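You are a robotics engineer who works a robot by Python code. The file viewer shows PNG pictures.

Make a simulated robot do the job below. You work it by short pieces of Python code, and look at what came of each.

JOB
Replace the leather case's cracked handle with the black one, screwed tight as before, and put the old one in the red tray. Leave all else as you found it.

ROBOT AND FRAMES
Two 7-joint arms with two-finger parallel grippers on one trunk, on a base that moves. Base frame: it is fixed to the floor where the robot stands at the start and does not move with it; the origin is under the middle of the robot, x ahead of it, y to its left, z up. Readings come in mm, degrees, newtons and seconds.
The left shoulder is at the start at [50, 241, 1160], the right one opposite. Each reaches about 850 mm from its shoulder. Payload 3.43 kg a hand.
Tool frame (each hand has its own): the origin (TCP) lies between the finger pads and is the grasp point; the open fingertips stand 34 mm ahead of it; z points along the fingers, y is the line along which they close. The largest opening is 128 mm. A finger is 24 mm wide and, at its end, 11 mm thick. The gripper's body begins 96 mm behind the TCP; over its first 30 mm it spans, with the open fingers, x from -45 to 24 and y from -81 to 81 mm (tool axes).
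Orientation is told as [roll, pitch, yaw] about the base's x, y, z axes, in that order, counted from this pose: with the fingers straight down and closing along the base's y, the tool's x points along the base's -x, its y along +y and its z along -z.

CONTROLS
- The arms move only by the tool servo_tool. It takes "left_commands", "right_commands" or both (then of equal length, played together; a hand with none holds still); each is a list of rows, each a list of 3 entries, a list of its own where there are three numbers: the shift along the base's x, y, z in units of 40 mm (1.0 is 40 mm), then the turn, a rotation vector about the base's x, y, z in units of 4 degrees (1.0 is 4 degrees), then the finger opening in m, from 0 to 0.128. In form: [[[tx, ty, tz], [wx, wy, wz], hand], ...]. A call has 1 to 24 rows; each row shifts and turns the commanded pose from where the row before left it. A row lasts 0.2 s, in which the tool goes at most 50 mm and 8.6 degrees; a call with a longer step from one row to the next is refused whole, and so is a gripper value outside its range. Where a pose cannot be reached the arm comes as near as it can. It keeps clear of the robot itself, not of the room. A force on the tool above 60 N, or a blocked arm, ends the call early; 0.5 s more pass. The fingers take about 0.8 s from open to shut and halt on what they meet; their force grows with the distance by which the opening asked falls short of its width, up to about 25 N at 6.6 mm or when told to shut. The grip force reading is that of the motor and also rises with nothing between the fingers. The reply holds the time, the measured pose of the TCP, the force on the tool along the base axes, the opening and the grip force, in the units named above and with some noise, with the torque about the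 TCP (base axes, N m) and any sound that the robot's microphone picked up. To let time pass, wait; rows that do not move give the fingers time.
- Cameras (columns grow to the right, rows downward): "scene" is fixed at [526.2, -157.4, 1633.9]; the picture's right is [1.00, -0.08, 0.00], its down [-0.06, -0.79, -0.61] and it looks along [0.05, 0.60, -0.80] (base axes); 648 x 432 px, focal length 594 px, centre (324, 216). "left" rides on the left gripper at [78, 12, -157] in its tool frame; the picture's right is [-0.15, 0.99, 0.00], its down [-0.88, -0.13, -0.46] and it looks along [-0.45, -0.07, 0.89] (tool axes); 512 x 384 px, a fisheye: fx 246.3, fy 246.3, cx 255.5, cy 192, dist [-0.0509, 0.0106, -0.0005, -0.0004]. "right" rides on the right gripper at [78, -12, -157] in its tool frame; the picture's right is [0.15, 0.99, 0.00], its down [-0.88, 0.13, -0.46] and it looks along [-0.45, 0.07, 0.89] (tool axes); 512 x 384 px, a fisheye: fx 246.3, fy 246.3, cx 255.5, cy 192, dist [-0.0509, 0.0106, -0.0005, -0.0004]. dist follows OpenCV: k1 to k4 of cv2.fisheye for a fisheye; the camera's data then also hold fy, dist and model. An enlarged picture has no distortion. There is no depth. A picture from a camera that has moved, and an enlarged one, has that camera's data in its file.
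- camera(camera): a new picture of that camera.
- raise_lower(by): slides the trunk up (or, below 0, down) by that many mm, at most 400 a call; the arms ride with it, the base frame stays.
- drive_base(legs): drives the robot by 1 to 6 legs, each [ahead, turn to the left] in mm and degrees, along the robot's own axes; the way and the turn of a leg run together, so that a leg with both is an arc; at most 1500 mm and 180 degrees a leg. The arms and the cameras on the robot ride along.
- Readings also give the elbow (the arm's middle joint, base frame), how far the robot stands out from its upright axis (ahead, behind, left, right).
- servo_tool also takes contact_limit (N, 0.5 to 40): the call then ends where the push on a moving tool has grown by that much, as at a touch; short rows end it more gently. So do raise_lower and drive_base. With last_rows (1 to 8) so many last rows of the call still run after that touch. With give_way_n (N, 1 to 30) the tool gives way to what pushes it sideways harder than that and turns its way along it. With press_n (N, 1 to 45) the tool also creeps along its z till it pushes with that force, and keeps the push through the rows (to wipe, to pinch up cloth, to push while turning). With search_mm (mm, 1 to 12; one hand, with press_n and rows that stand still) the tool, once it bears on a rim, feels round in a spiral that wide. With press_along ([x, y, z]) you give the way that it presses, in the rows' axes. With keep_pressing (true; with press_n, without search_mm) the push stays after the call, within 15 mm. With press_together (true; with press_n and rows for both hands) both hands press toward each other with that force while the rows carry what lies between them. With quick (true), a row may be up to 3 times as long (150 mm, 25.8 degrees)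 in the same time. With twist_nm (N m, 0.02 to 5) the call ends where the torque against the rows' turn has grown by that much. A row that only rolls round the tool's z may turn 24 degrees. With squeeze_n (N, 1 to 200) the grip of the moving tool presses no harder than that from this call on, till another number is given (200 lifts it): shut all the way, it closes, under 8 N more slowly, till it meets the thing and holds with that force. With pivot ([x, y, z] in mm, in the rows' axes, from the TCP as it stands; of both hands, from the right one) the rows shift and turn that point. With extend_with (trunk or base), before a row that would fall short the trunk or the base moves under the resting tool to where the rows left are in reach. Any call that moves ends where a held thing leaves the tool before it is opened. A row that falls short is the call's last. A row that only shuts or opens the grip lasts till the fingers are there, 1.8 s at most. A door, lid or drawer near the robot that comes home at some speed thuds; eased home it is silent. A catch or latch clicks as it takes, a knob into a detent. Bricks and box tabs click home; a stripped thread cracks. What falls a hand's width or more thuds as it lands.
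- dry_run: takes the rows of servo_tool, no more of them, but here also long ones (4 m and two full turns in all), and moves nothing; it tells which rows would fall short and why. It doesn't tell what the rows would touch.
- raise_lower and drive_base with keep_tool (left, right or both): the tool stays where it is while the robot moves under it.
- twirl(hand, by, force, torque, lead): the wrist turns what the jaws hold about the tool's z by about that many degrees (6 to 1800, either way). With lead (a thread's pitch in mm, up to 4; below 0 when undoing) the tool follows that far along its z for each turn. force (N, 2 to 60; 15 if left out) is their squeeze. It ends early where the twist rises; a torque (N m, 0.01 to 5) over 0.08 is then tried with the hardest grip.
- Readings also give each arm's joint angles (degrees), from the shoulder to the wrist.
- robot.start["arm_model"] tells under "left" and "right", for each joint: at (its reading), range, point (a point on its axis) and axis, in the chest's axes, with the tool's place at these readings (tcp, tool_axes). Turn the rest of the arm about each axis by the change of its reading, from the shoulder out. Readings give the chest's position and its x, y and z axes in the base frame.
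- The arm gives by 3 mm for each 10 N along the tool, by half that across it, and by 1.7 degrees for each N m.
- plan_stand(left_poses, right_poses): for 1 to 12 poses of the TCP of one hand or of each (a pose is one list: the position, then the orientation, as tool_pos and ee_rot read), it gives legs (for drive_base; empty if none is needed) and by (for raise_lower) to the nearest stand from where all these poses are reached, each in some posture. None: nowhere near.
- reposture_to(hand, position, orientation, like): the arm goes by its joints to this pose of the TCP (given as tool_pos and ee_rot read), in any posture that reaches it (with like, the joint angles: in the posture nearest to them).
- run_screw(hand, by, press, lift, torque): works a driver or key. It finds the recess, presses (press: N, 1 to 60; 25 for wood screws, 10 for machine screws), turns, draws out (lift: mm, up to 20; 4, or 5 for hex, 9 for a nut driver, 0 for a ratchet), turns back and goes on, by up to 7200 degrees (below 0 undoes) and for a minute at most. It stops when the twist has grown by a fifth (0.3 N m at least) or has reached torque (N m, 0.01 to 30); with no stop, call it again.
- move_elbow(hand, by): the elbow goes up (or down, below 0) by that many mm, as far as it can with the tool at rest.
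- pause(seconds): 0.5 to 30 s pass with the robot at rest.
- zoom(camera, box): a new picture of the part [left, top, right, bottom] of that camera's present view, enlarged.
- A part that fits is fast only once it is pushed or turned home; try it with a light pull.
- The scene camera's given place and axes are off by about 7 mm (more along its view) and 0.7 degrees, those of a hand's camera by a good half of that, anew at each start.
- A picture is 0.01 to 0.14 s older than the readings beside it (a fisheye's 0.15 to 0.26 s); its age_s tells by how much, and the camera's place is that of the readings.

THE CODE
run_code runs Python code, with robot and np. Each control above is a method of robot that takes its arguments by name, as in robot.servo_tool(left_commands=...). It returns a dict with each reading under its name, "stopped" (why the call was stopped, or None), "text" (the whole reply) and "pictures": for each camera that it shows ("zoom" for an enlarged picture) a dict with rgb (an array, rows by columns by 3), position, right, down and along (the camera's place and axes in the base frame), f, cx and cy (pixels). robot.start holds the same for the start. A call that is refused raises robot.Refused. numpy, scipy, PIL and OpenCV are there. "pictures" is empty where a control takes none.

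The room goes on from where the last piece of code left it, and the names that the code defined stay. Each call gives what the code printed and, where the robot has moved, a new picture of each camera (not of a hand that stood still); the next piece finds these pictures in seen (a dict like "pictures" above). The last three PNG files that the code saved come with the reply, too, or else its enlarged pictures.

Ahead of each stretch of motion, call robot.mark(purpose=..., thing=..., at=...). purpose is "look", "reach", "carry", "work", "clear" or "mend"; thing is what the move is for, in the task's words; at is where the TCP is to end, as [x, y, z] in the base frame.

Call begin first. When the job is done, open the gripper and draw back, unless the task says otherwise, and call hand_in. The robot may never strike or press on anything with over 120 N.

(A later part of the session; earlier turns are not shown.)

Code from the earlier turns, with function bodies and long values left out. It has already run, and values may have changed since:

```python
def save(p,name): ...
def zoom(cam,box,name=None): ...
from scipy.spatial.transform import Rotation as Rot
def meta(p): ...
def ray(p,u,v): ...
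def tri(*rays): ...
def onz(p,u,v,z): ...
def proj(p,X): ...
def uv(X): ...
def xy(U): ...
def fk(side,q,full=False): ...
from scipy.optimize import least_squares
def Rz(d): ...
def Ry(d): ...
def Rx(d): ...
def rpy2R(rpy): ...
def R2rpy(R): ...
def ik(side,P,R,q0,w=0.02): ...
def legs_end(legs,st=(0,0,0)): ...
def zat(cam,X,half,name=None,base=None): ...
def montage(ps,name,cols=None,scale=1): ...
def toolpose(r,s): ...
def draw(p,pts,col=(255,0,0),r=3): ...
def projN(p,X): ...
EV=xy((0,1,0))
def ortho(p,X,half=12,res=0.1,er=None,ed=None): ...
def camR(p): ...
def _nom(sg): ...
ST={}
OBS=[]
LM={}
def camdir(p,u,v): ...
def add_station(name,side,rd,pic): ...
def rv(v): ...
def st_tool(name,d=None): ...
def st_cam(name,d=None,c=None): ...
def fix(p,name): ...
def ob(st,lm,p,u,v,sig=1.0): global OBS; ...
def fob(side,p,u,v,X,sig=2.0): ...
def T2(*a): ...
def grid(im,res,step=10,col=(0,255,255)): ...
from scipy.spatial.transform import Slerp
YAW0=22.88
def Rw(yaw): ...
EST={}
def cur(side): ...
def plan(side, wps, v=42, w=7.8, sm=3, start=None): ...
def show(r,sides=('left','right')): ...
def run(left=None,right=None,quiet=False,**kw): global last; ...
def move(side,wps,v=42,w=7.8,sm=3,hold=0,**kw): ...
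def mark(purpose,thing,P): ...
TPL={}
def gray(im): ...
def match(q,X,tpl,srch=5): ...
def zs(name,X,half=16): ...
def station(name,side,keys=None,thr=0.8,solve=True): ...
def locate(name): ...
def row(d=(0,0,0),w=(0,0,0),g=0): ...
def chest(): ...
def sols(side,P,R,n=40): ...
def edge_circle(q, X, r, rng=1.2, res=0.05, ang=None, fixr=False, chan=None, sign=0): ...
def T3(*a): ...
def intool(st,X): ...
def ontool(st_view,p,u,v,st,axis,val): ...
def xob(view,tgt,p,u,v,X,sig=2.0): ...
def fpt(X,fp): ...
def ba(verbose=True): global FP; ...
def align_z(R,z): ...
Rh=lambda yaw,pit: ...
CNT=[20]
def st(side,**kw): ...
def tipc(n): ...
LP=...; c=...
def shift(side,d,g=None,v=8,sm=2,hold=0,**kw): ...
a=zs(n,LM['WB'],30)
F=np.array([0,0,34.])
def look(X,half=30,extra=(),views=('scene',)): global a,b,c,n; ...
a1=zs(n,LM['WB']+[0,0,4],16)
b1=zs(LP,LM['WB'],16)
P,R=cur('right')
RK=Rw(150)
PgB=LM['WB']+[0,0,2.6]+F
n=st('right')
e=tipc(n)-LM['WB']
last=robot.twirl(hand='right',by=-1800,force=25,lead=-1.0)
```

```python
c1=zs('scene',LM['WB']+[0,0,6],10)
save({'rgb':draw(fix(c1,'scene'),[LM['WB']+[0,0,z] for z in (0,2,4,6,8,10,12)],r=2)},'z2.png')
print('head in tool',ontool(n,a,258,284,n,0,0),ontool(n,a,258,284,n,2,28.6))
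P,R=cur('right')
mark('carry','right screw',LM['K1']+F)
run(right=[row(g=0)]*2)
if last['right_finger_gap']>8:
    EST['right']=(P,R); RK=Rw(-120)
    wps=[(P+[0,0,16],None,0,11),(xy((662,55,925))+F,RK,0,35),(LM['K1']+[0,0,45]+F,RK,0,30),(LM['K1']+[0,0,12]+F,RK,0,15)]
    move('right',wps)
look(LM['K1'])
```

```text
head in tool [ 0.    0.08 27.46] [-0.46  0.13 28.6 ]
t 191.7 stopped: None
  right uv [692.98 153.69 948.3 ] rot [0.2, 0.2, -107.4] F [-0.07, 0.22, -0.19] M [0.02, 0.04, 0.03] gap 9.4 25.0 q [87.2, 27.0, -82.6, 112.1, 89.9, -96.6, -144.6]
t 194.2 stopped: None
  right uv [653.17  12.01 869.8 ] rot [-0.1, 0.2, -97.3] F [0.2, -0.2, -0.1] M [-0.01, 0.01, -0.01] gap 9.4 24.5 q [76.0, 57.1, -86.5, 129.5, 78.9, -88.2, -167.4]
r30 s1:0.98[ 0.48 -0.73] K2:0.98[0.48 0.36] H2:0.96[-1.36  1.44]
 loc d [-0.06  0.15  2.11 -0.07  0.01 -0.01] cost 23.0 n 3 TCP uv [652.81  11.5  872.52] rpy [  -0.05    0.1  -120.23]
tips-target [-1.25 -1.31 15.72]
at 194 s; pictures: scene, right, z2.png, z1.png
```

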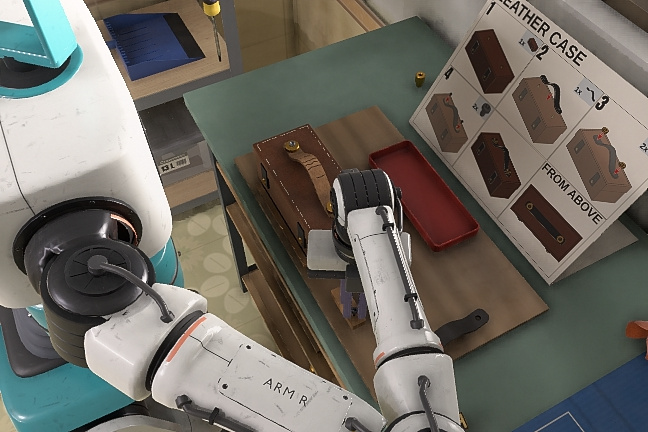

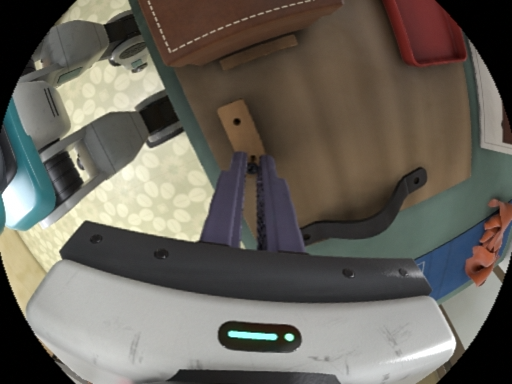

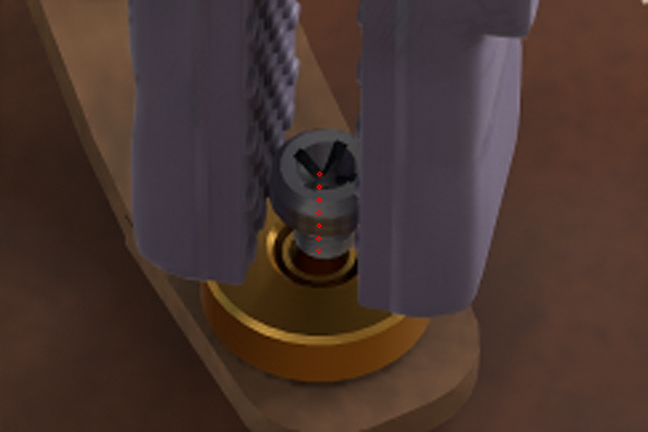

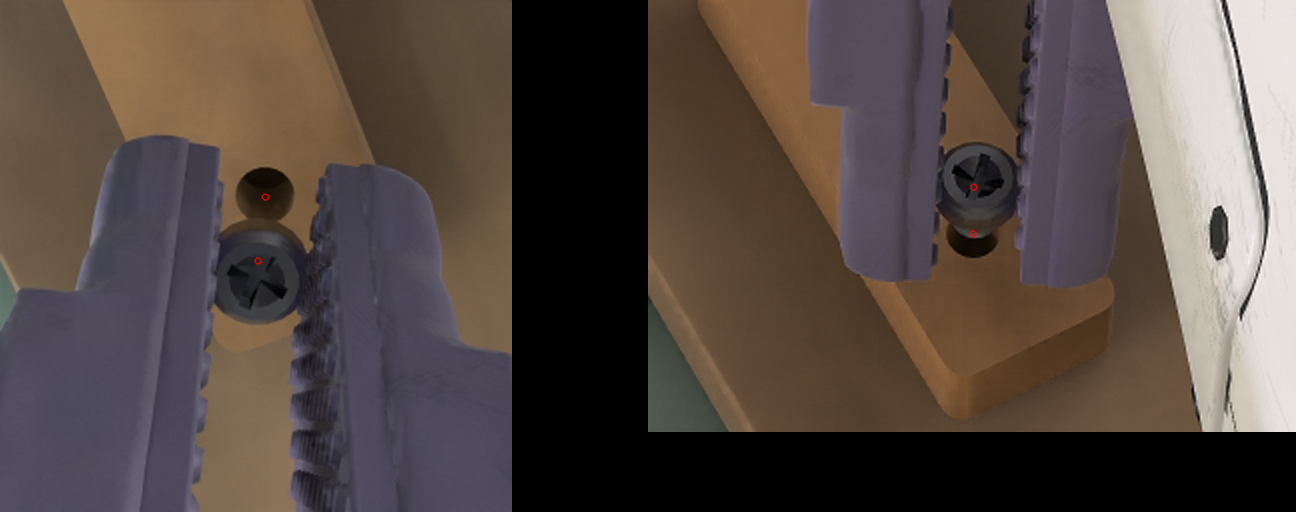

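```python
q=fix(a,n); X,r_,e=edge_circle(q,LM['K1'],3.5,ang=np.arange(-60,180,3)); print(uv(X),r_,e); ob(n,'K1',a,*proj(q,X),1)
ob(n,'h30',a,258.5,284,1.5); ob('scene','h30',c,978.5-648,177,1.5)
ba(); locate(n); print('tips',uv(tipc(n)-LM['K1']),'head',uv(LM['h30']-LM['K1']),intool(n,LM['h30']))
```

```text
[654.08  13.08 822.8 ] 3.3357321870959806 0.002903111800987901
cost 229.0 dof 276 FP [ 1.03 -0.04 -0.16] [0.07 0.07 0.26]
left [-2.25  1.75 -4.39  0.13 -0.21 -0.33] +- [0.21 0.19 0.37 0.03 0.04 0.04]
right [-3.66  3.23 -0.61 -0.15 -0.09 -0.06] +- [0.18 0.13 0.34 0.03 0.04 0.04]
scene [-5.52  3.6  -2.79 -0.3   0.3  -0.5 ] +- [1.61 1.25 1.25 0.1  0.09 0.07]
H1 [674.92 -95.99 815.48] +- [0.26 0.29 0.46]
H2 [820.05 -76.54 815.44] +- [0.31 0.29 0.46]
K1 [653.88  12.95 823.01] +- [0.2  0.21 0.42]
K2 [653.66  49.1  823.01] +- [0.18 0.19 0.42]
WA [692.49 299.96 906.75] +- [0.21 0.21 0.4 ]
WB [693.12 153.56 906.8 ] +- [0.17 0.18 0.39]
h30 [652.43  10.66 843.14] +- [0.23 0.25 0.5 ]
s1 [645.52 113.27 896.43] +- [0.16 0.16 0.36]
s2 [741.52 113.89 896.52] +- [0.16 0.16 0.37]
s3 [644.1  339.75 896.52] +- [0.18 0.19 0.37]
s4 [740.2  340.87 896.44] +- [0.19 0.2  0.38]
tip5 [802.13 253.53 946.85] +- [0.41 0.41 0.5 ]
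r23 [ 1.04 -0.02 -1.29  0.03 -0.01  0.01]
r24 [ 0.76  0.23 -1.06 -0.02 -0.05  0.03]
r25 [-0.2   0.08 -0.67 -0.04 -0.03 -0.01]
r26 [ 0.72  0.14  0.18 -0.06 -0.02 -0.01]
r27 [-0.47  0.45  0.83  0.   -0.03  0.06]
r28 [-0.45  0.46 -0.07  0.03  0.02  0.06]
r29 [ 0.6   0.52 -0.55 -0.02  0.02 -0.02]
r30 [-0.22 -0.06  2.11 -0.06  0.02 -0.01]
 loc d [-0.23 -0.06  2.07 -0.05  0.01 -0.01] cost 18.6 n 5 TCP uv [652.57  11.37 872.48] rpy [  -0.06    0.11 -120.23]
tips [-1.3  -1.5  15.48] head [-1.45 -2.29 20.14] [-0.74  0.27 29.34]
at 194 s; pictures: none, as the robot has not moved
```

```python
SO=np.array([-0.55,0.15,34.])
def pt(n,o): P,R=st_tool(n); return P+R@o
shift('right',LM['K1']+[0,0,8]-pt(n,SO),v=5)
n=st('right'); e=pt(n,SO)-LM['K1']; print(uv(e))
run(right=[row([-e[0]*0.8,-e[1]*0.8,-0.8])]+[row([0,0,-(e[2]-0.8+0.3)/4])]*4,contact_limit=3)
look(LM['K1']); print(uv(pt(n,SO)-LM['K1']))
```

```text
t 195.0 stopped: None
  right uv [655.01  13.3  864.4 ] rot [-0.1, 0.2, -97.3] F [0.7, -2.1, 2.8] M [-0.06, -0.02, -0.01] gap 9.4 24.7 q [75.2, 56.3, -87.0, 128.7, 77.8, -87.7, -167.3]
r31 s1:0.98[0.77 0.39] K2:0.98[0.85 0.63] H2:0.96[0.5  0.66]
 loc d [-0.44 -0.72  0.36 -0.03  0.03  0.01] cost 4.5 n 3 TCP uv [654.34  13.1  864.73] rpy [  -0.05    0.1  -120.19]
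[ 0.32 -0.33  7.72]
t 196.0 stopped: stopped in row 3 (right hand): the force on the tool changed by as much as was asked; the commanded pose now lies on the row's line, as far along as the tool got
  right uv [654.79  13.29 864.3 ] rot [-0.1, 0.2, -97.3] F [0.4, -0.9, 0.5] M [-0.02, 0.03, 0.01] gap 9.4 24.9 q [75.2, 56.4, -86.9, 128.8, 77.8, -87.7, -167.3]
r32 s1:0.99[-0.53  0.42] K2:0.98[-0.01 -0.29] H2:0.95[ 1.57 -1.56]
 loc d [-0.11 -0.03 -1.71 -0.02  0.08 -0.02] cost 13.4 n 3 TCP uv [654.7   13.61 862.54] rpy [  -0.11    0.1  -120.21]
tips-target [0.79 0.75 5.54]
[0.65 0.2  5.54]
at 196 s; pictures: scene, right, z1.png
```

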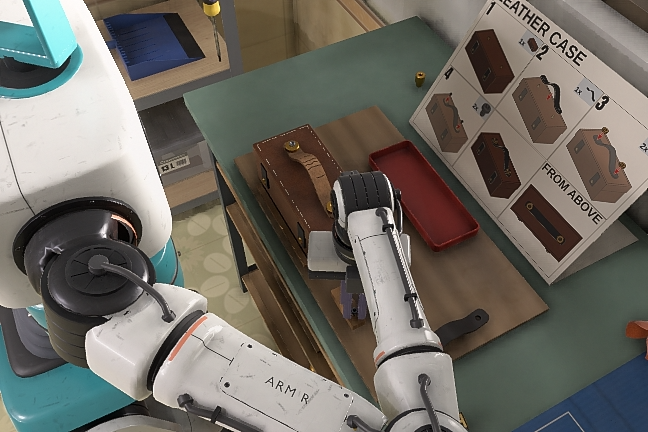

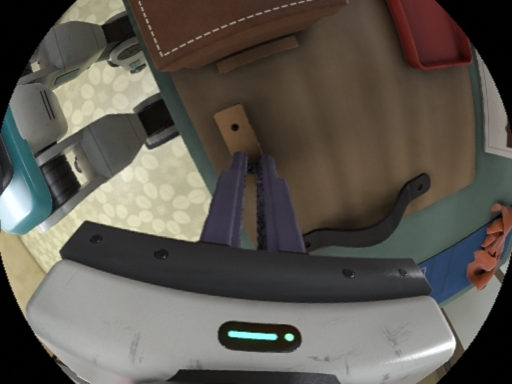

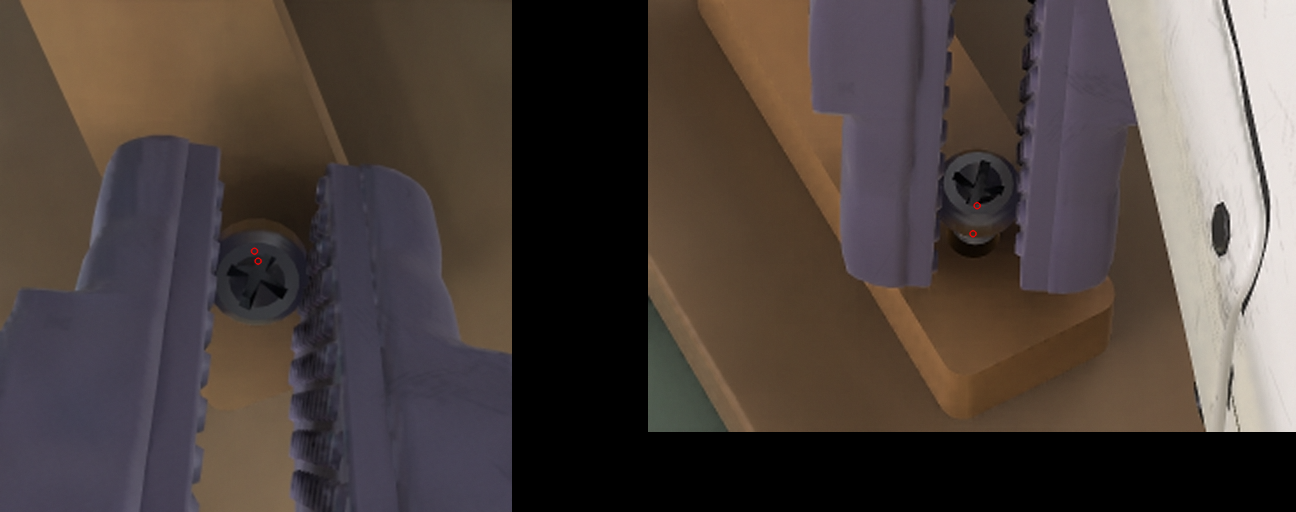

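```python
run(right=[row([-0.2,-1.1,0.2]),row()]+[row([0,0,-1.6])]*4,contact_limit=4)
look(LM['K1']); print(uv(pt(n,SO)-LM['K1']))
```

```text
t 197.6 stopped: None
  right uv [653.82  14.34 856.4 ] rot [-0.1, 0.2, -97.3] F [0.4, -0.7, 1.9] M [-0.08, 0.01, -0.01] gap 9.4 24.6 q [74.5, 56.4, -87.4, 128.7, 76.9, -87.1, -167.3]
r33 s1:0.98[-0.33  0.03] K2:0.98[-0.16  0.06] H2:0.95[-0.13 -0.02]
 loc d [ 0.23  0.06 -0.04 -0.03  0.02 -0.01] cost 1.5 n 3 TCP uv [653.65  13.47 857.2 ] rpy [  -0.1     0.11 -120.22]
tips-target [-0.24  0.61  0.19]
[-0.39  0.06  0.19]
at 198 s; pictures: scene, right, z1.png
```

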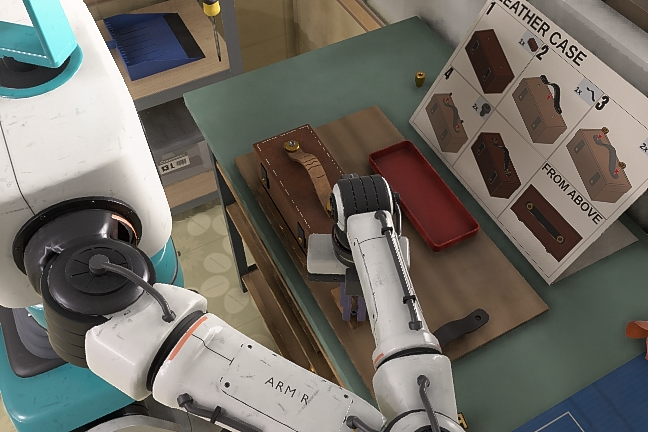

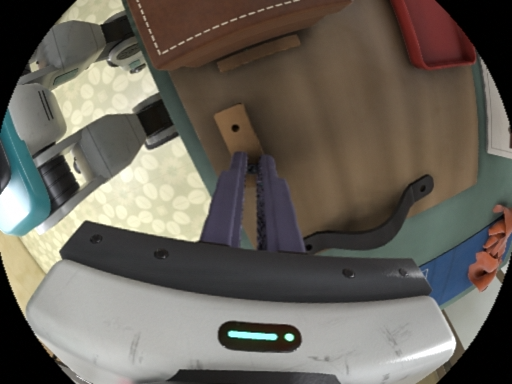

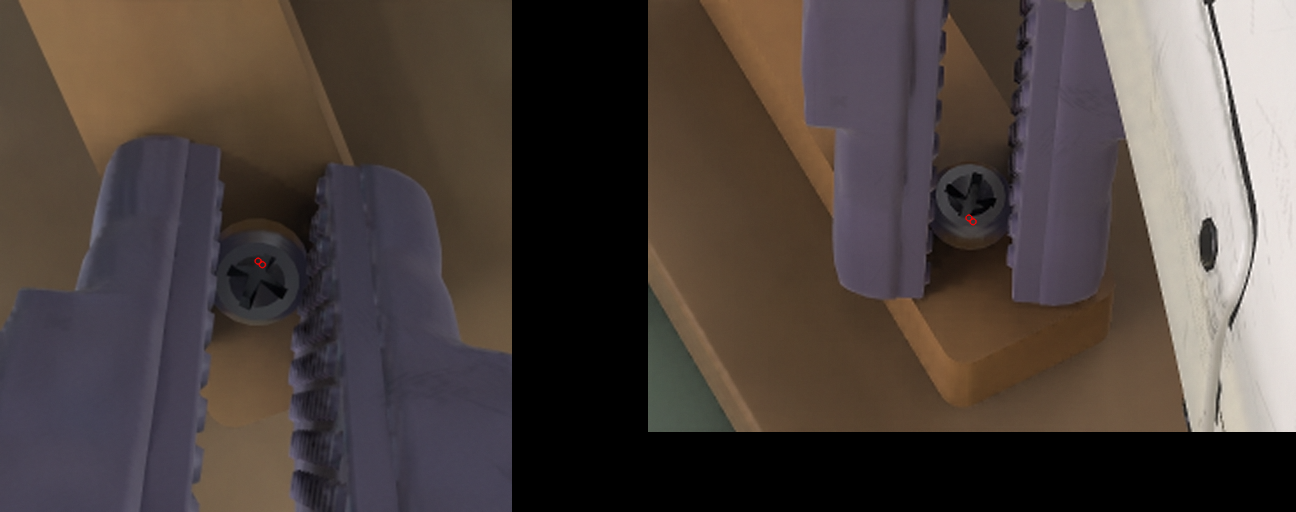

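```python
P,R=cur('right'); RK=Rw(135); PgA=LM['WA']+[0,0,1.5]+F
mark('clear','right screw',P+[0,0,50])
run(right=[row(g=21)],quiet=True); EST['right']=(P,R)
mark('reach','left screw of the cracked handle',PgA)
sl=Slerp([0,1],Rot.from_matrix([R,RK]))
move('right',[(P+[0,0,40],None,21,22),(xy((666,70,950))+F,sl(0.25).as_matrix(),21),(LM['WA']-15*EV+[0,0,52]+F,sl(0.95).as_matrix(),21),(PgA+[0,0,10],RK,21,16)])
n=st('right'); print(uv(tipc(n)-LM['WA']))
shift('right',LM['WA']+[0,0,1.5]-tipc(n))
n=st('right'); e=tipc(n)-LM['WA']; print(uv(e))
if np.linalg.norm(e[:2])<1.0 and 0.3<e[2]<2.8:
    mark('work','left screw of the cracked handle',cur('right')[0]+[0,0,5])
    last=robot.twirl(hand='right',by=-1800,force=25,lead=-1.0); EST.pop('right',None); show(last,['right']); print(last['text'].split('chest axes')[1])
look(LM['WA'],views=('left','scene'))
save(zs('scene',LM['K1'],18),'z2.png')
```

```text
t 202.8 stopped: None
  right uv [692.35 301.81 951.9 ] rot [0.1, 0.0, 158.3] F [-0.3, 0.6, 0.4] M [0.01, 0.02, 0.03] gap 20.4 0.1 q [91.0, -0.2, -86.2, 89.2, 91.1, -93.9, -45.8]
r34 s1:0.97[-1.35  0.98] s2:0.97[-1.32  0.58] s3:0.97[0.04 0.83] s4:0.96[-0.25  0.15] K2:0.98[-1.7   0.61]
 loc d [ 0.72 -0.51  0.41  0.09  0.    0.24] cost 27.1 n 5 TCP uv [693.   300.42 952.81] rpy [  0.04  -0.06 135.63]
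[ 0.47  0.47 12.06]
t 203.6 stopped: None
  right uv [691.76 300.65 942.6 ] rot [-0.1, 0.0, 158.4] F [-0.2, -0.7, -0.2] M [-0.03, 0.02, -0.02] gap 20.4 0.1 q [90.1, 0.1, -86.9, 89.8, 90.1, -93.1, -45.6]
r35 s1:0.95[-0.53  0.24] s3:0.97[-0.84 -0.77] s4:0.97[-1.24 -0.9 ] K2:0.98[-0.43  0.49]
 loc d [ 0.92  0.93  0.9  -0.05 -0.02 -0.04] cost 12.4 n 4 TCP uv [692.86 301.48 943.35] rpy [ -0.03  -0.04 135.4 ]
[0.37 1.56 2.6 ]
r36 s1:0.95[-0.53  0.24] s3:0.97[-0.84 -0.77] s4:0.97[-1.24 -0.9 ] K2:0.98[-0.43  0.49]
 loc d [ 0.92  0.93  0.9  -0.05 -0.02 -0.04] cost 12.4 n 4 TCP uv [692.86 301.48 943.35] rpy [ -0.03  -0.04 135.4 ]
tips-target [0.37 1.56 2.6 ]
at 204 s; pictures: scene, right, z1.png, z2.png
```

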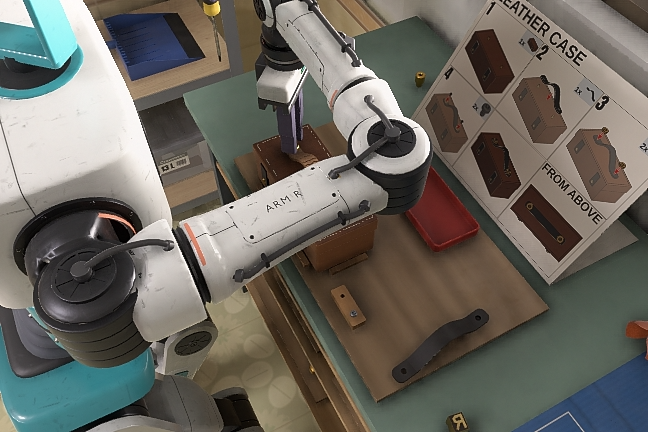

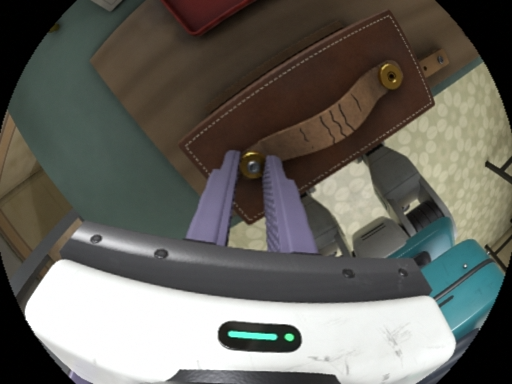

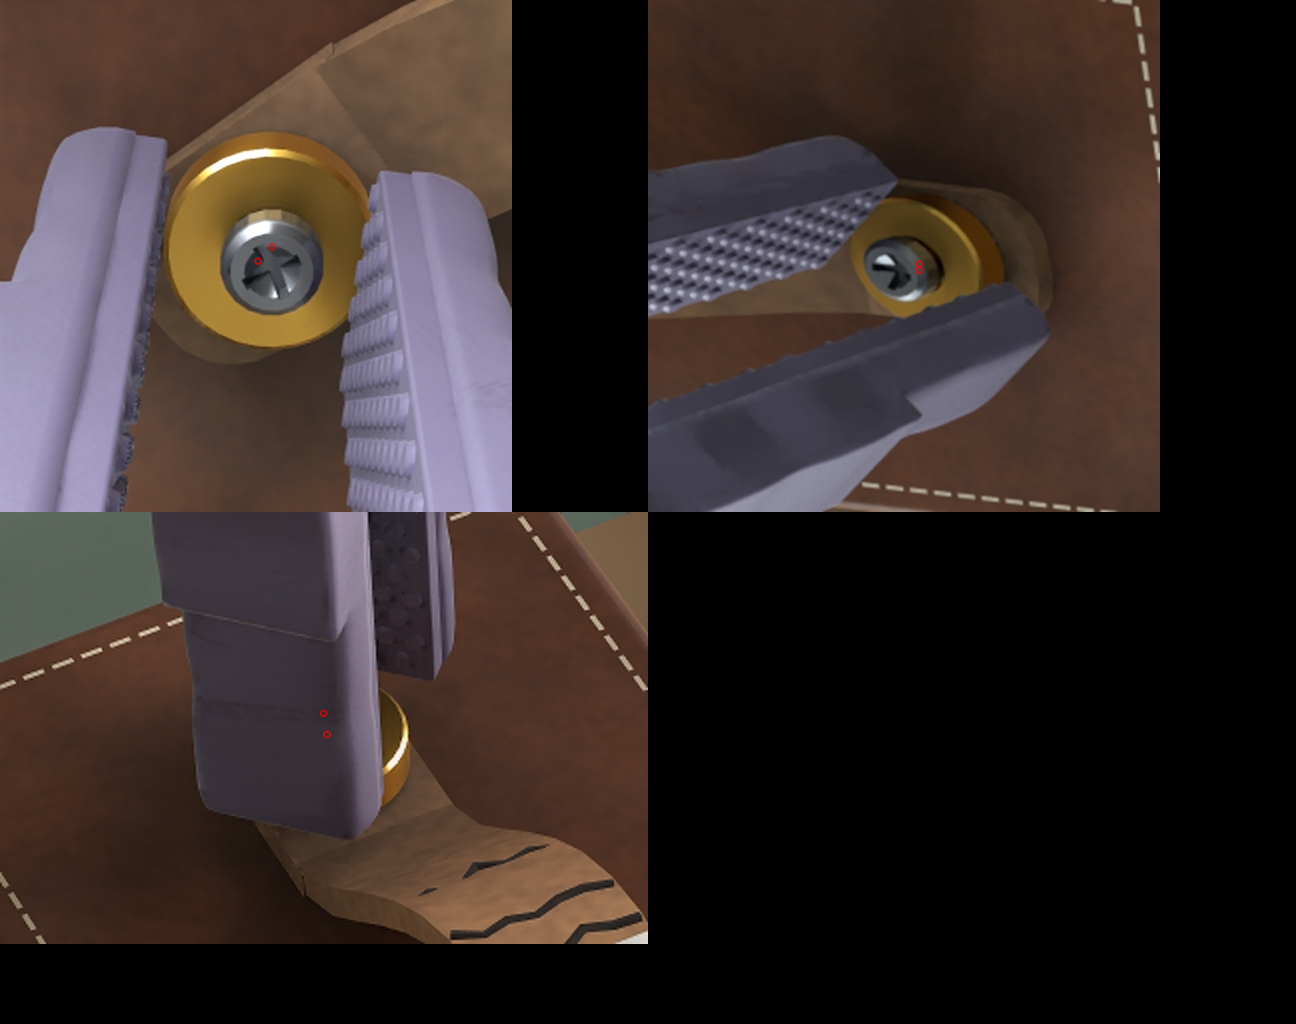

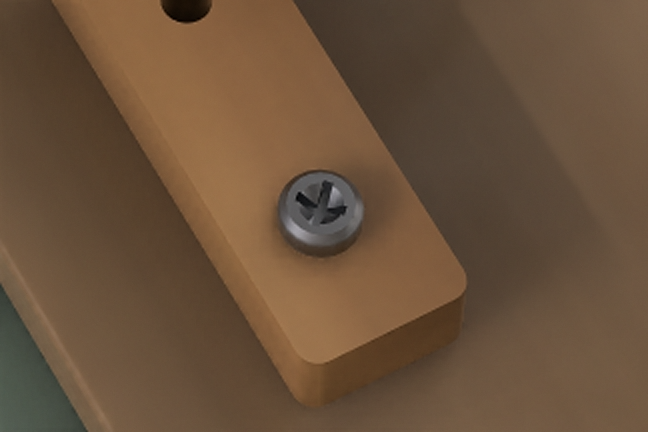

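```python
TK={k:TPL[k] for k in ('K1','K2')}; TPL.pop('K1')
run(right=[row(LM['WA']+[0,0,1.8]-tipc(n),g=21)])
n=st('right'); e=tipc(n)-LM['WA']; print(uv(e))
if np.linalg.norm(e[:2])<1.1 and 0.3<e[2]<2.8:
    mark('work','left screw of the cracked handle',cur('right')[0]+[0,0,5])
    last=robot.twirl(hand='right',by=-1800,force=25,lead=-1.0); EST.pop('right',None); show(last,['right']); print(last['text'].split('chest axes')[1])
look(LM['WA'],views=('left','scene'))
```

```text
t 204.0 stopped: None
  right uv [691.72 299.26 943.3 ] rot [-0.1, 0.0, 158.4] F [-0.2, 0.9, 2.7] M [0.04, -0.01, 0.01] gap 20.6 0.2 q [90.1, 0.4, -86.9, 90.2, 90.0, -93.0, -45.4]
r37 s1:0.97[-1.8  -3.43] s3:0.98[-2.01 -1.26] s4:0.96[-1.13 -1.34] K2:0.98[-1.18 -3.38]
 loc d [ 0.12  2.22 -1.7   0.03 -0.   -0.06] cost 30.9 n 4 TCP uv [692.63 300.65 941.89] rpy [ -0.13  -0.05 135.39]
[0.18 0.77 1.14]
t 221.9 stopped: it has come off its thread and is still held
  right uv [691.87 299.62 949.1 ] rot [-0.1, -0.2, -101.5] F [-0.1, 0.3, -0.6] M [-0.01, 0.0, -0.04] gap 10.0 24.1 q [86.4, -0.4, -81.9, 89.6, 86.6, -98.2, -146.0]
: [[0.9205, 0.3908, -0.0001], [-0.3908, 0.9205, -0.0001], [0.0, 0.0001, 1.0]]
fingers rolled: -460.0
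strokes: 4
stopped: it has come off its thread and is still held
r38 s3:0.98[-1.15 -0.96] s4:0.97[-0.47 -1.19]
 loc d [ 0.22  1.09 -1.11  0.   -0.01  0.04] cost 11.3 n 2 TCP uv [692.51 299.88 947.92] rpy [  -0.1    -0.24 -124.35]
tips-target [-0.11 -0.16  7.17]
at 222 s; pictures: scene, right, z1.png
```

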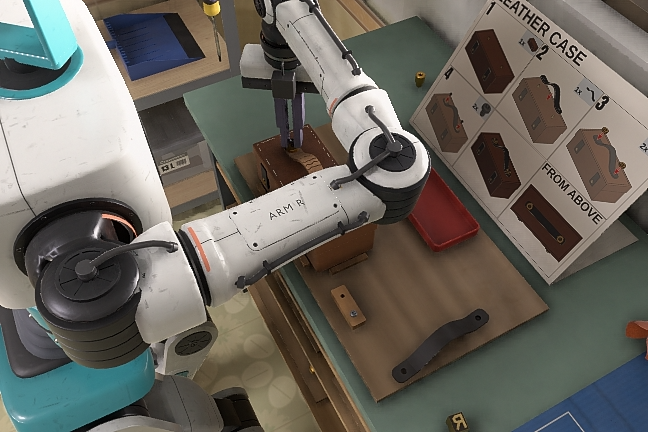

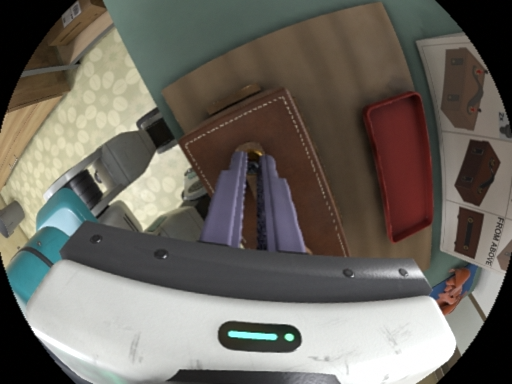

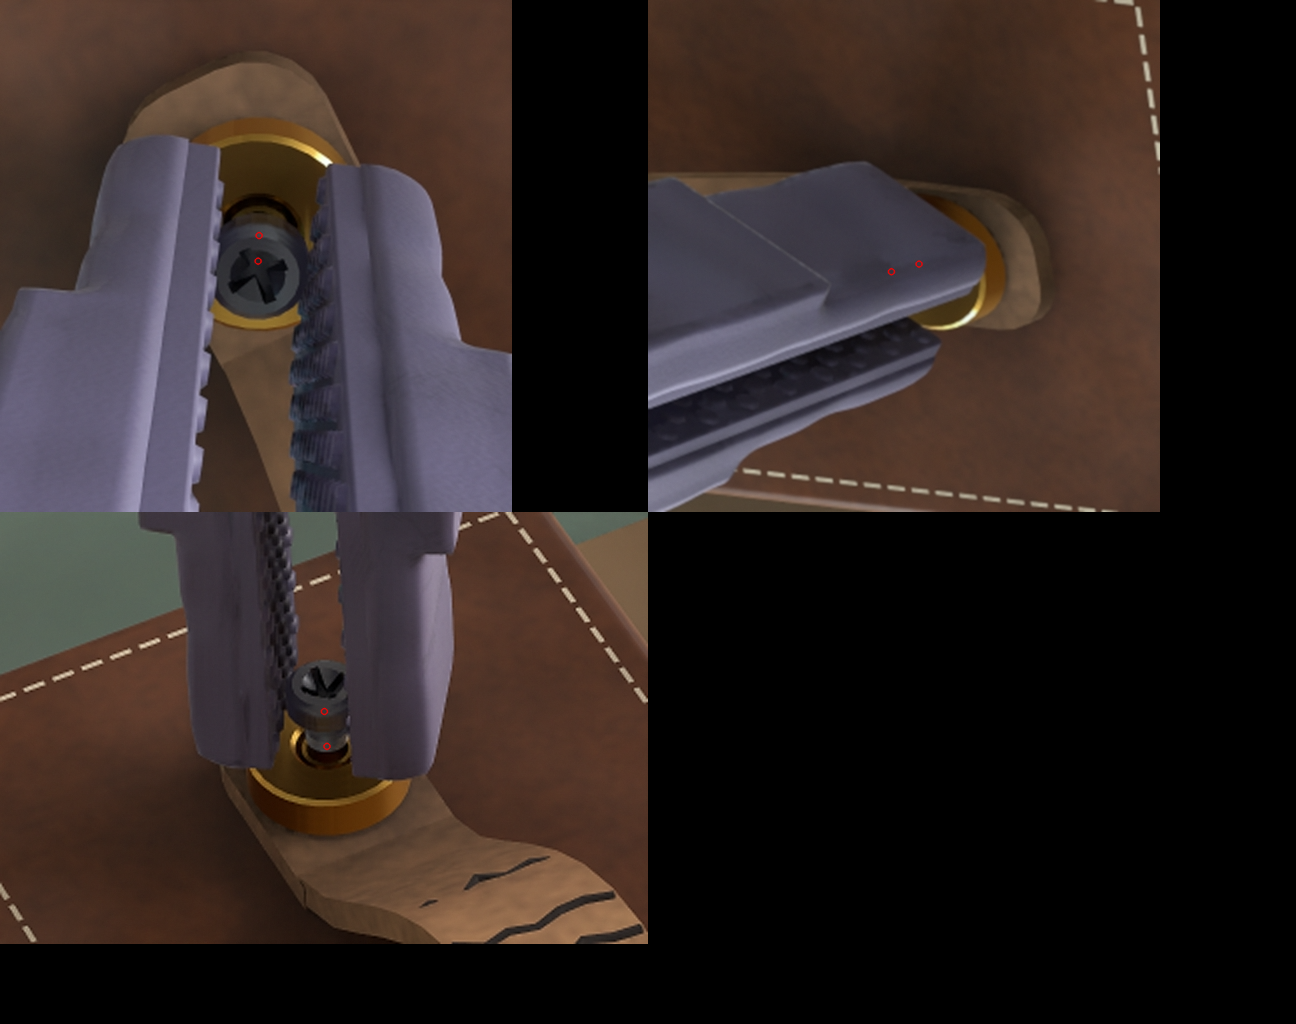

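```python
def locate(name):
    obs=[o for o in OBS if o[0]==name and o[1] in LM]
    def f(d):
        o,R=st_cam(name,d); r=[d/[1,1,1.1,.08,.08,.08]]
        for s,l,n_,w in obs:
            c=R.T@(LM[l]-o); r.append((c[:2]/c[2]-n_)*w/0.7)
        return np.concatenate(r)
    s=least_squares(f,np.zeros(6),loss='soft_l1',f_scale=2); ST[name]['d']=s.x; P,R=st_tool(name); EST[ST[name]['side']]=(P,R)
    print(' loc d',s.x,'cost',round(2*s.cost,1),'n',len(obs),'TCP uv',uv(P),'rpy',R2rpy(Rz(-YAW0)@R))
print('head in tool',ontool(n,a,258,277,n,2,29.3))
P,R=cur('right')
mark('carry','left screw',LM['K2']+F)
run(right=[row(g=0)])
if last['right_finger_gap']>8:
    EST['right']=(P,R); RK=Rw(-125)
    wps=[(P+[0,0,42]-4*EV,None,0,18),(xy((670,150,952))+F,RK,0),(xy((656,62,925))+F,RK,0,35),(LM['K2']+[0,0,50]+F,RK,0,30),(LM['K2']+[0,0,14]+F,RK,0,15)]
    move('right',wps)
look(LM['K2'])
```

```text
head in tool [ 0.06  0.02 29.3 ]
t 222.2 stopped: None
  right uv [691.83 299.53 949.1 ] rot [-0.1, -0.2, -101.5] F [0.07, -0.61, -0.7] M [0.01, 0.0, 0.01] gap 10.0 25.1 q [86.4, -0.4, -81.9, 89.6, 86.6, -98.2, -146.0]
t 225.6 stopped: None
  right uv [653.41  50.04 872.3 ] rot [0.1, -0.2, -102.0] F [0.0, -0.4, 0.4] M [0.01, 0.0, 0.02] gap 10.0 25.2 q [75.8, 49.0, -86.1, 127.8, 78.5, -90.5, -156.5]
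r39 s1:0.99[-0.43 -0.11] s2:0.93[-0.09 -0.09] H2:0.95[ 0.38 -0.16]
 loc d [ 0.13  0.17 -0.29 -0.1   0.07 -0.06] cost 6.5 n 3 TCP uv [653.31  48.58 872.06] rpy [   0.07   -0.4  -124.96]
tips-target [-0.45 -0.74 15.05]
at 226 s; pictures: scene, right, z1.png
```

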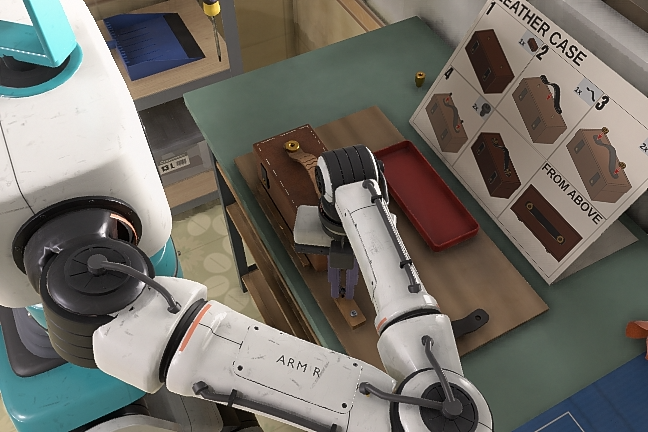

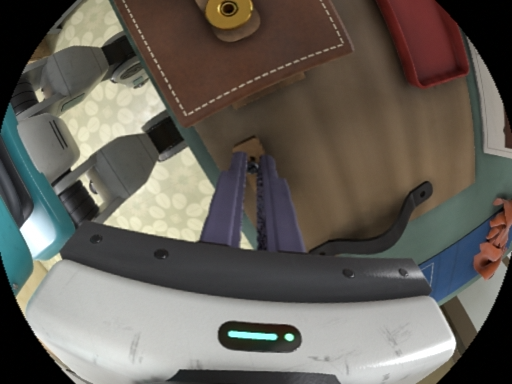

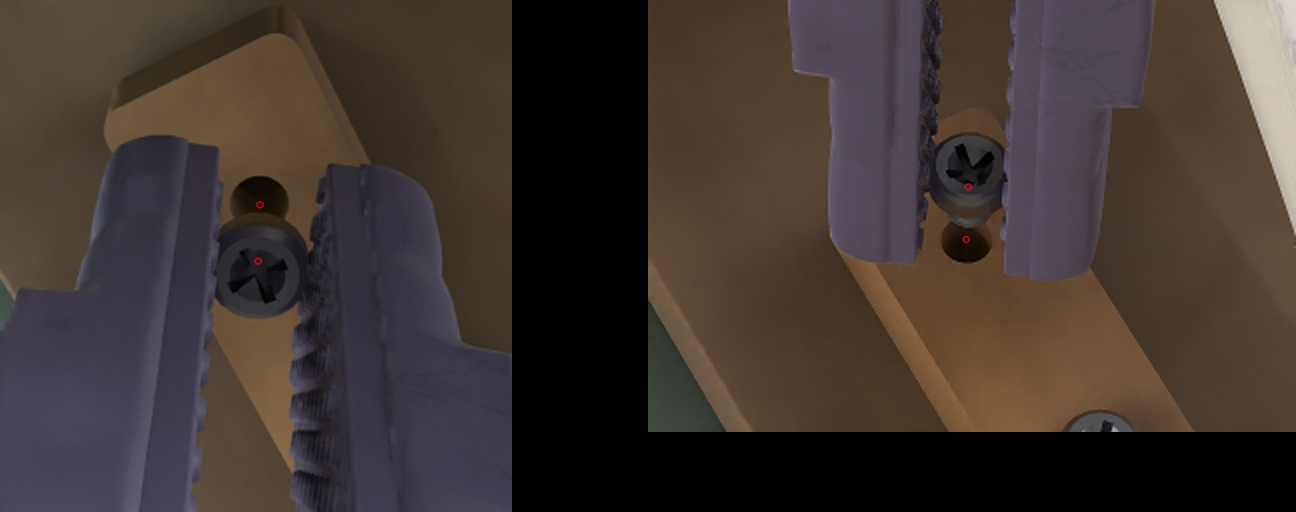

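```python
Xh,e=T3((n,a,258,277),('scene',c,968.5-648,167)); Xk,e2=T3((n,a,260,203),('scene',c,966-648,241)); print(uv(Xh-Xk),e,e2,intool(n,Xh))
e=0.5*((Xh-Xk)+(tipc(n)-LM['K2'])); print(uv(e))
run(right=[row([-e[0]*0.7,-e[1]*0.7,-2.5]),row([0,0,-4]),row([0,0,-3]),row([0,0,-2]),row([0,0,-1.6]),row([0,0,-1.2])],contact_limit=4)
look(LM['K2'])
```

```text
[-0.41 -0.66 20.35] [0.06, 0.06] [0.01, 0.01] [ 0.1  -0.04 29.19]
[-0.43 -0.7  17.7 ]
t 227.1 stopped: None
  right uv [654.02  50.22 858.4 ] rot [0.0, -0.1, -102.0] F [0.1, 2.0, 2.4] M [0.11, 0.01, 0.04] gap 10.0 25.3 q [74.2, 48.8, -87.2, 127.2, 76.2, -89.1, -156.8]
r40 s1:0.98[-0.94 -0.48] s2:0.90[ 0.25 -0.48] H2:0.94[ 0.48 -1.1 ]
 loc d [ 0.18  0.46 -1.22 -0.17 -0.   -0.03] cost 7.3 n 3 TCP uv [653.91  49.84 857.21] rpy [   0.06   -0.34 -124.95]
tips-target [0.16 0.55 0.2 ]
at 227 s; pictures: scene, right, z1.png
```

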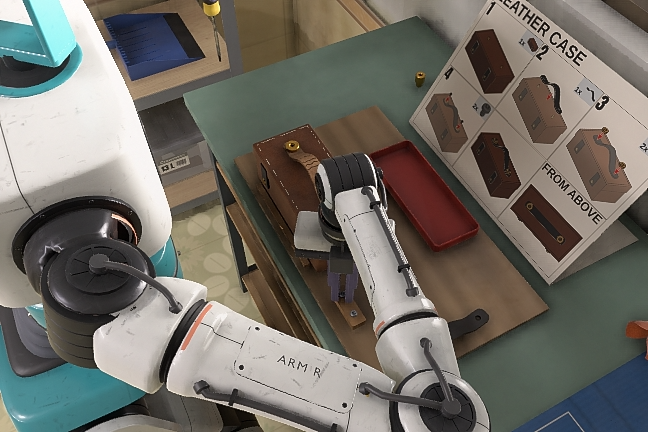

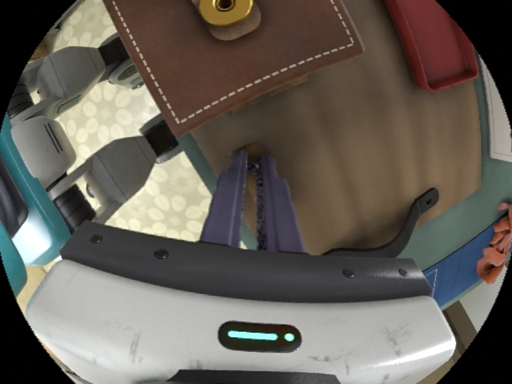

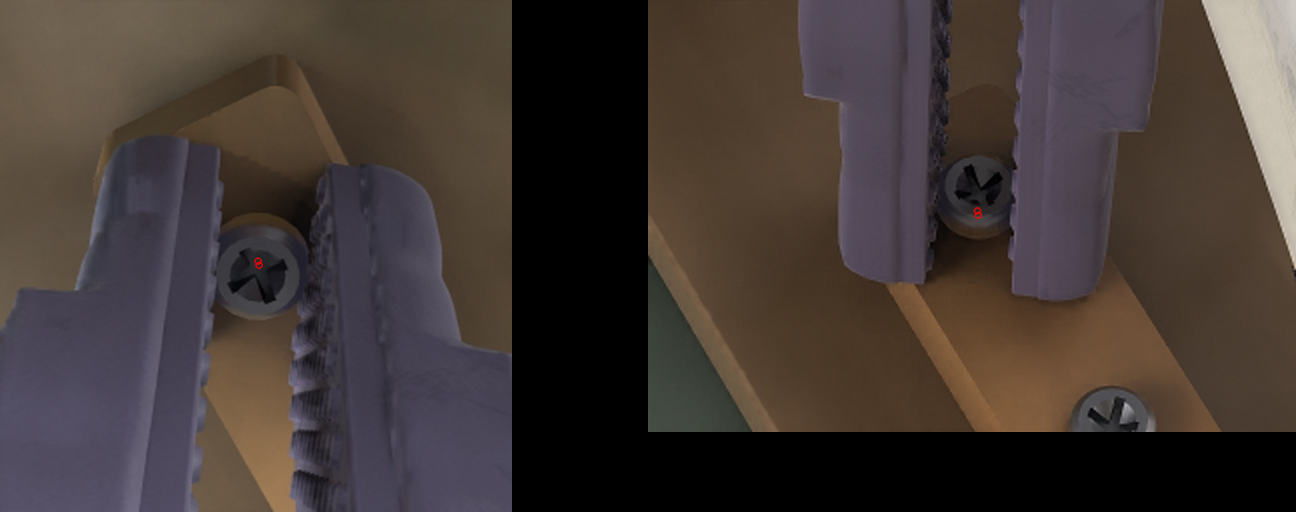

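```python
TPL.pop('K2',None)
P,R=cur('right'); RK=Rw(90); Pg=LM['WB']+[0,0,-4.3]+F
mark('clear','left screw',P+[0,0,50])
run(right=[row(g=21)],quiet=True); EST['right']=(P,R)
mark('reach','right brass washer',Pg)
sl=Slerp([0,1],Rot.from_matrix([R,RK]))
move('right',[(P+[0,0,22],None,21,20),(xy((660,62,925))+F,sl(0.45).as_matrix(),34),(Pg+[0,0,26],sl(0.96).as_matrix(),34),(Pg+[0,0,11],RK,34,14)])
n=st('right'); print(uv(tipc(n)-LM['WB']))
a=zs(n,tipc(n),36); q=fix(a,n); X,r_,e=edge_circle(q,LM['WB'],11.3); print('washer',uv(X-LM['WB']),r_,e)
montage([a,grid(ortho(q,LM['WB'],16,0.0625),0.0625,2)],'z1.png')
```

```text
t 232.8 stopped: None
  right uv [693.85 152.68 947.1 ] rot [0.1, 0.2, 112.8] F [0.6, 0.1, -0.2] M [-0.02, 0.03, 0.07] gap 32.5 0.1 q [87.1, 26.7, -81.5, 111.8, 90.3, -97.9, -4.9]
r41 s1:0.98[ 0.15 -0.29] s2:0.97[-0.79 -2.07]
 loc d [-0.6   0.68  2.02  0.01 -0.02  0.96] cost 47.3 n 2 TCP uv [693.41 153.82 950.12] rpy [ 0.09  0.19 90.88]
[0.24 0.15 9.32]
washer [0.28 0.17 0.  ] 11.374113803740874 0.06373715048501083
at 233 s; pictures: scene, right, z1.png
```

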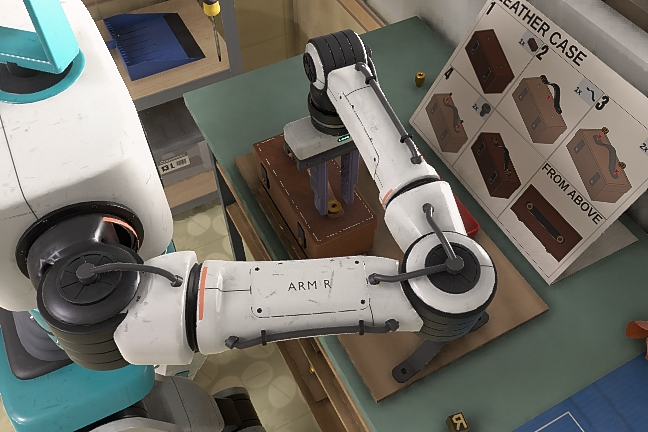

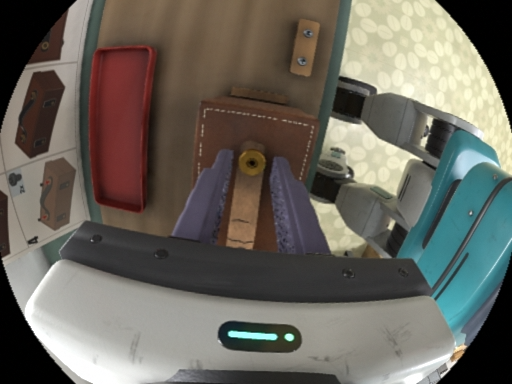

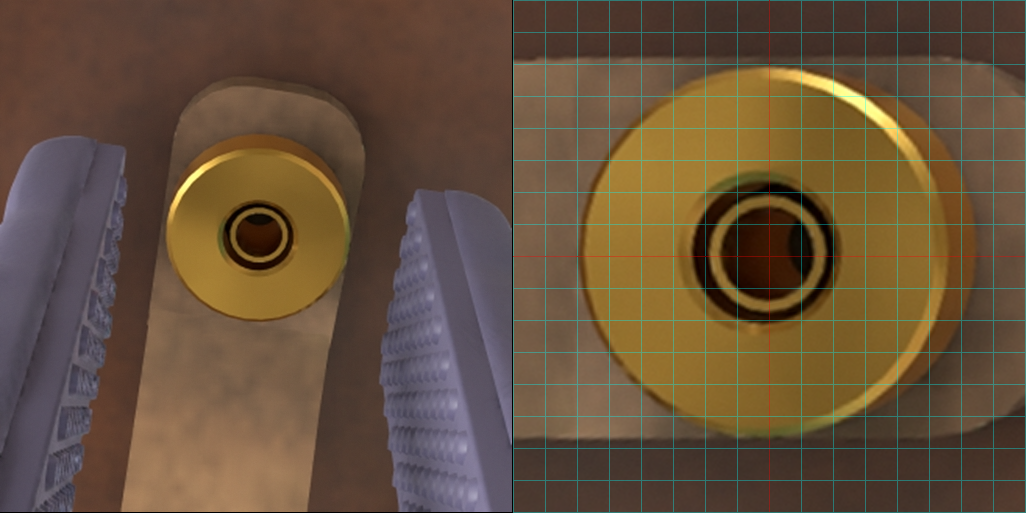

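```python
def scene_check(keys):
    out={}
    for k in keys:
        z=zs('scene',LM[k],14); X,s_,o=match(fix(z,'scene'),LM[k],TPL[k])
        if X is not None and s_>0.7: print(' scene',k,round(s_,2),uv(X-LM[k])); out[k]=X
    return out
scene_check(['s1','s2','s3','s4','H1','H2'])
LP2=st('left')
ims=[]
for k in ('s1','s2'):
    z=zs(n,LM[k],16); ims.append(grid(ortho(fix(z,n),LM[k],12,0.05),0.05,2))
montage(ims,'z1.png'); print(ST[n]['Pr']-ST[n]['Pc'])
```

```text
scene s1 0.99 [-0.12 -0.32  0.  ]
 scene s2 0.97 [-0.2  -0.45  0.  ]
 scene s3 0.98 [-0.16 -0.7   0.  ]
l42 s1:0.94[-0.33 -2.93] s3:0.99[-0.32 -2.  ] s4:0.93[-0.13 -2.37]
 loc d [-0.27  1.55 -0.41  0.05  0.05  0.04] cost 5.9 n 3 TCP uv [ 665.3   548.51 1094.17] rpy [-0.    0.38 15.18]
[ 0.5  -0.4  -1.99]
at 233 s; pictures: z1.png
```

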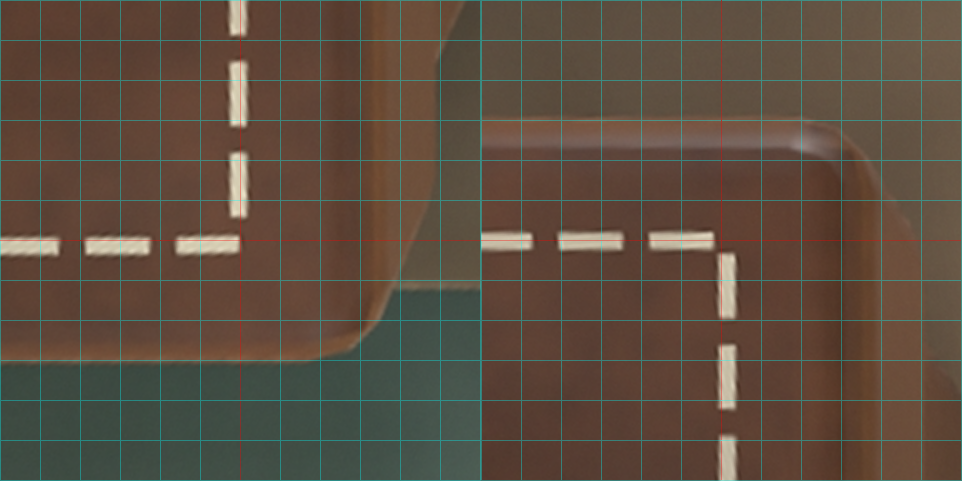

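```python
def settle():
    global last
    last=robot.pause(seconds=0.5)
def st(side,wait=True,**kw):
    if wait: settle()
    CNT[0]+=1; n=side[0]+str(CNT[0]); station(n,side,**kw); return n
n=st('right'); print(uv(tipc(n)-LM['WB']))
a=zs(n,tipc(n),30); q=fix(a,n); Xw,r_,e=edge_circle(q,LM['WB'],11.3); print('washer',uv(Xw-LM['WB']),r_,e)
Xp,r_,e=edge_circle(q,LM['WB']-[0,0,0.3],3.7,rng=0.45,sign=-1); print('post',uv(Xp-LM['WB']),r_,e)
X,r_,e=edge_circle(q,LM['WB']-[0,0,0.3],3.0,rng=0.45,sign=1); print('post bore',uv(X-LM['WB']),r_,e)
X,r_,e=edge_circle(q,LM['WB']-[0,0,0.6],4.6,rng=0.5,sign=1); print('washer bore',uv(X-LM['WB']),r_,e)
```

```text
r43 s1:0.98[-0.47 -0.05] s2:0.97[0.3  0.09]
 loc d [-0.04  0.24 -1.62  0.    0.01 -0.05] cost 2.7 n 2 TCP uv [693.56 153.25 946.76] rpy [ 0.11  0.15 90.09]
[ 0.37 -0.4   5.96]
washer [0.14 0.22 0.  ] 11.39574556465377 0.056948694448738735
post [ 0.03  0.29 -0.3 ] 3.639399515484679 0.0022095855028090305
post bore [ 0.03  0.29 -0.3 ] 2.9416945730850057 0.0022794294888912603
washer bore [ 0.09  0.66 -0.6 ] 4.474757293681944 0.018108332577992492
at 233 s; pictures: scene, 444_zoom.png, 445_zoom.png, 446_zoom.png
```

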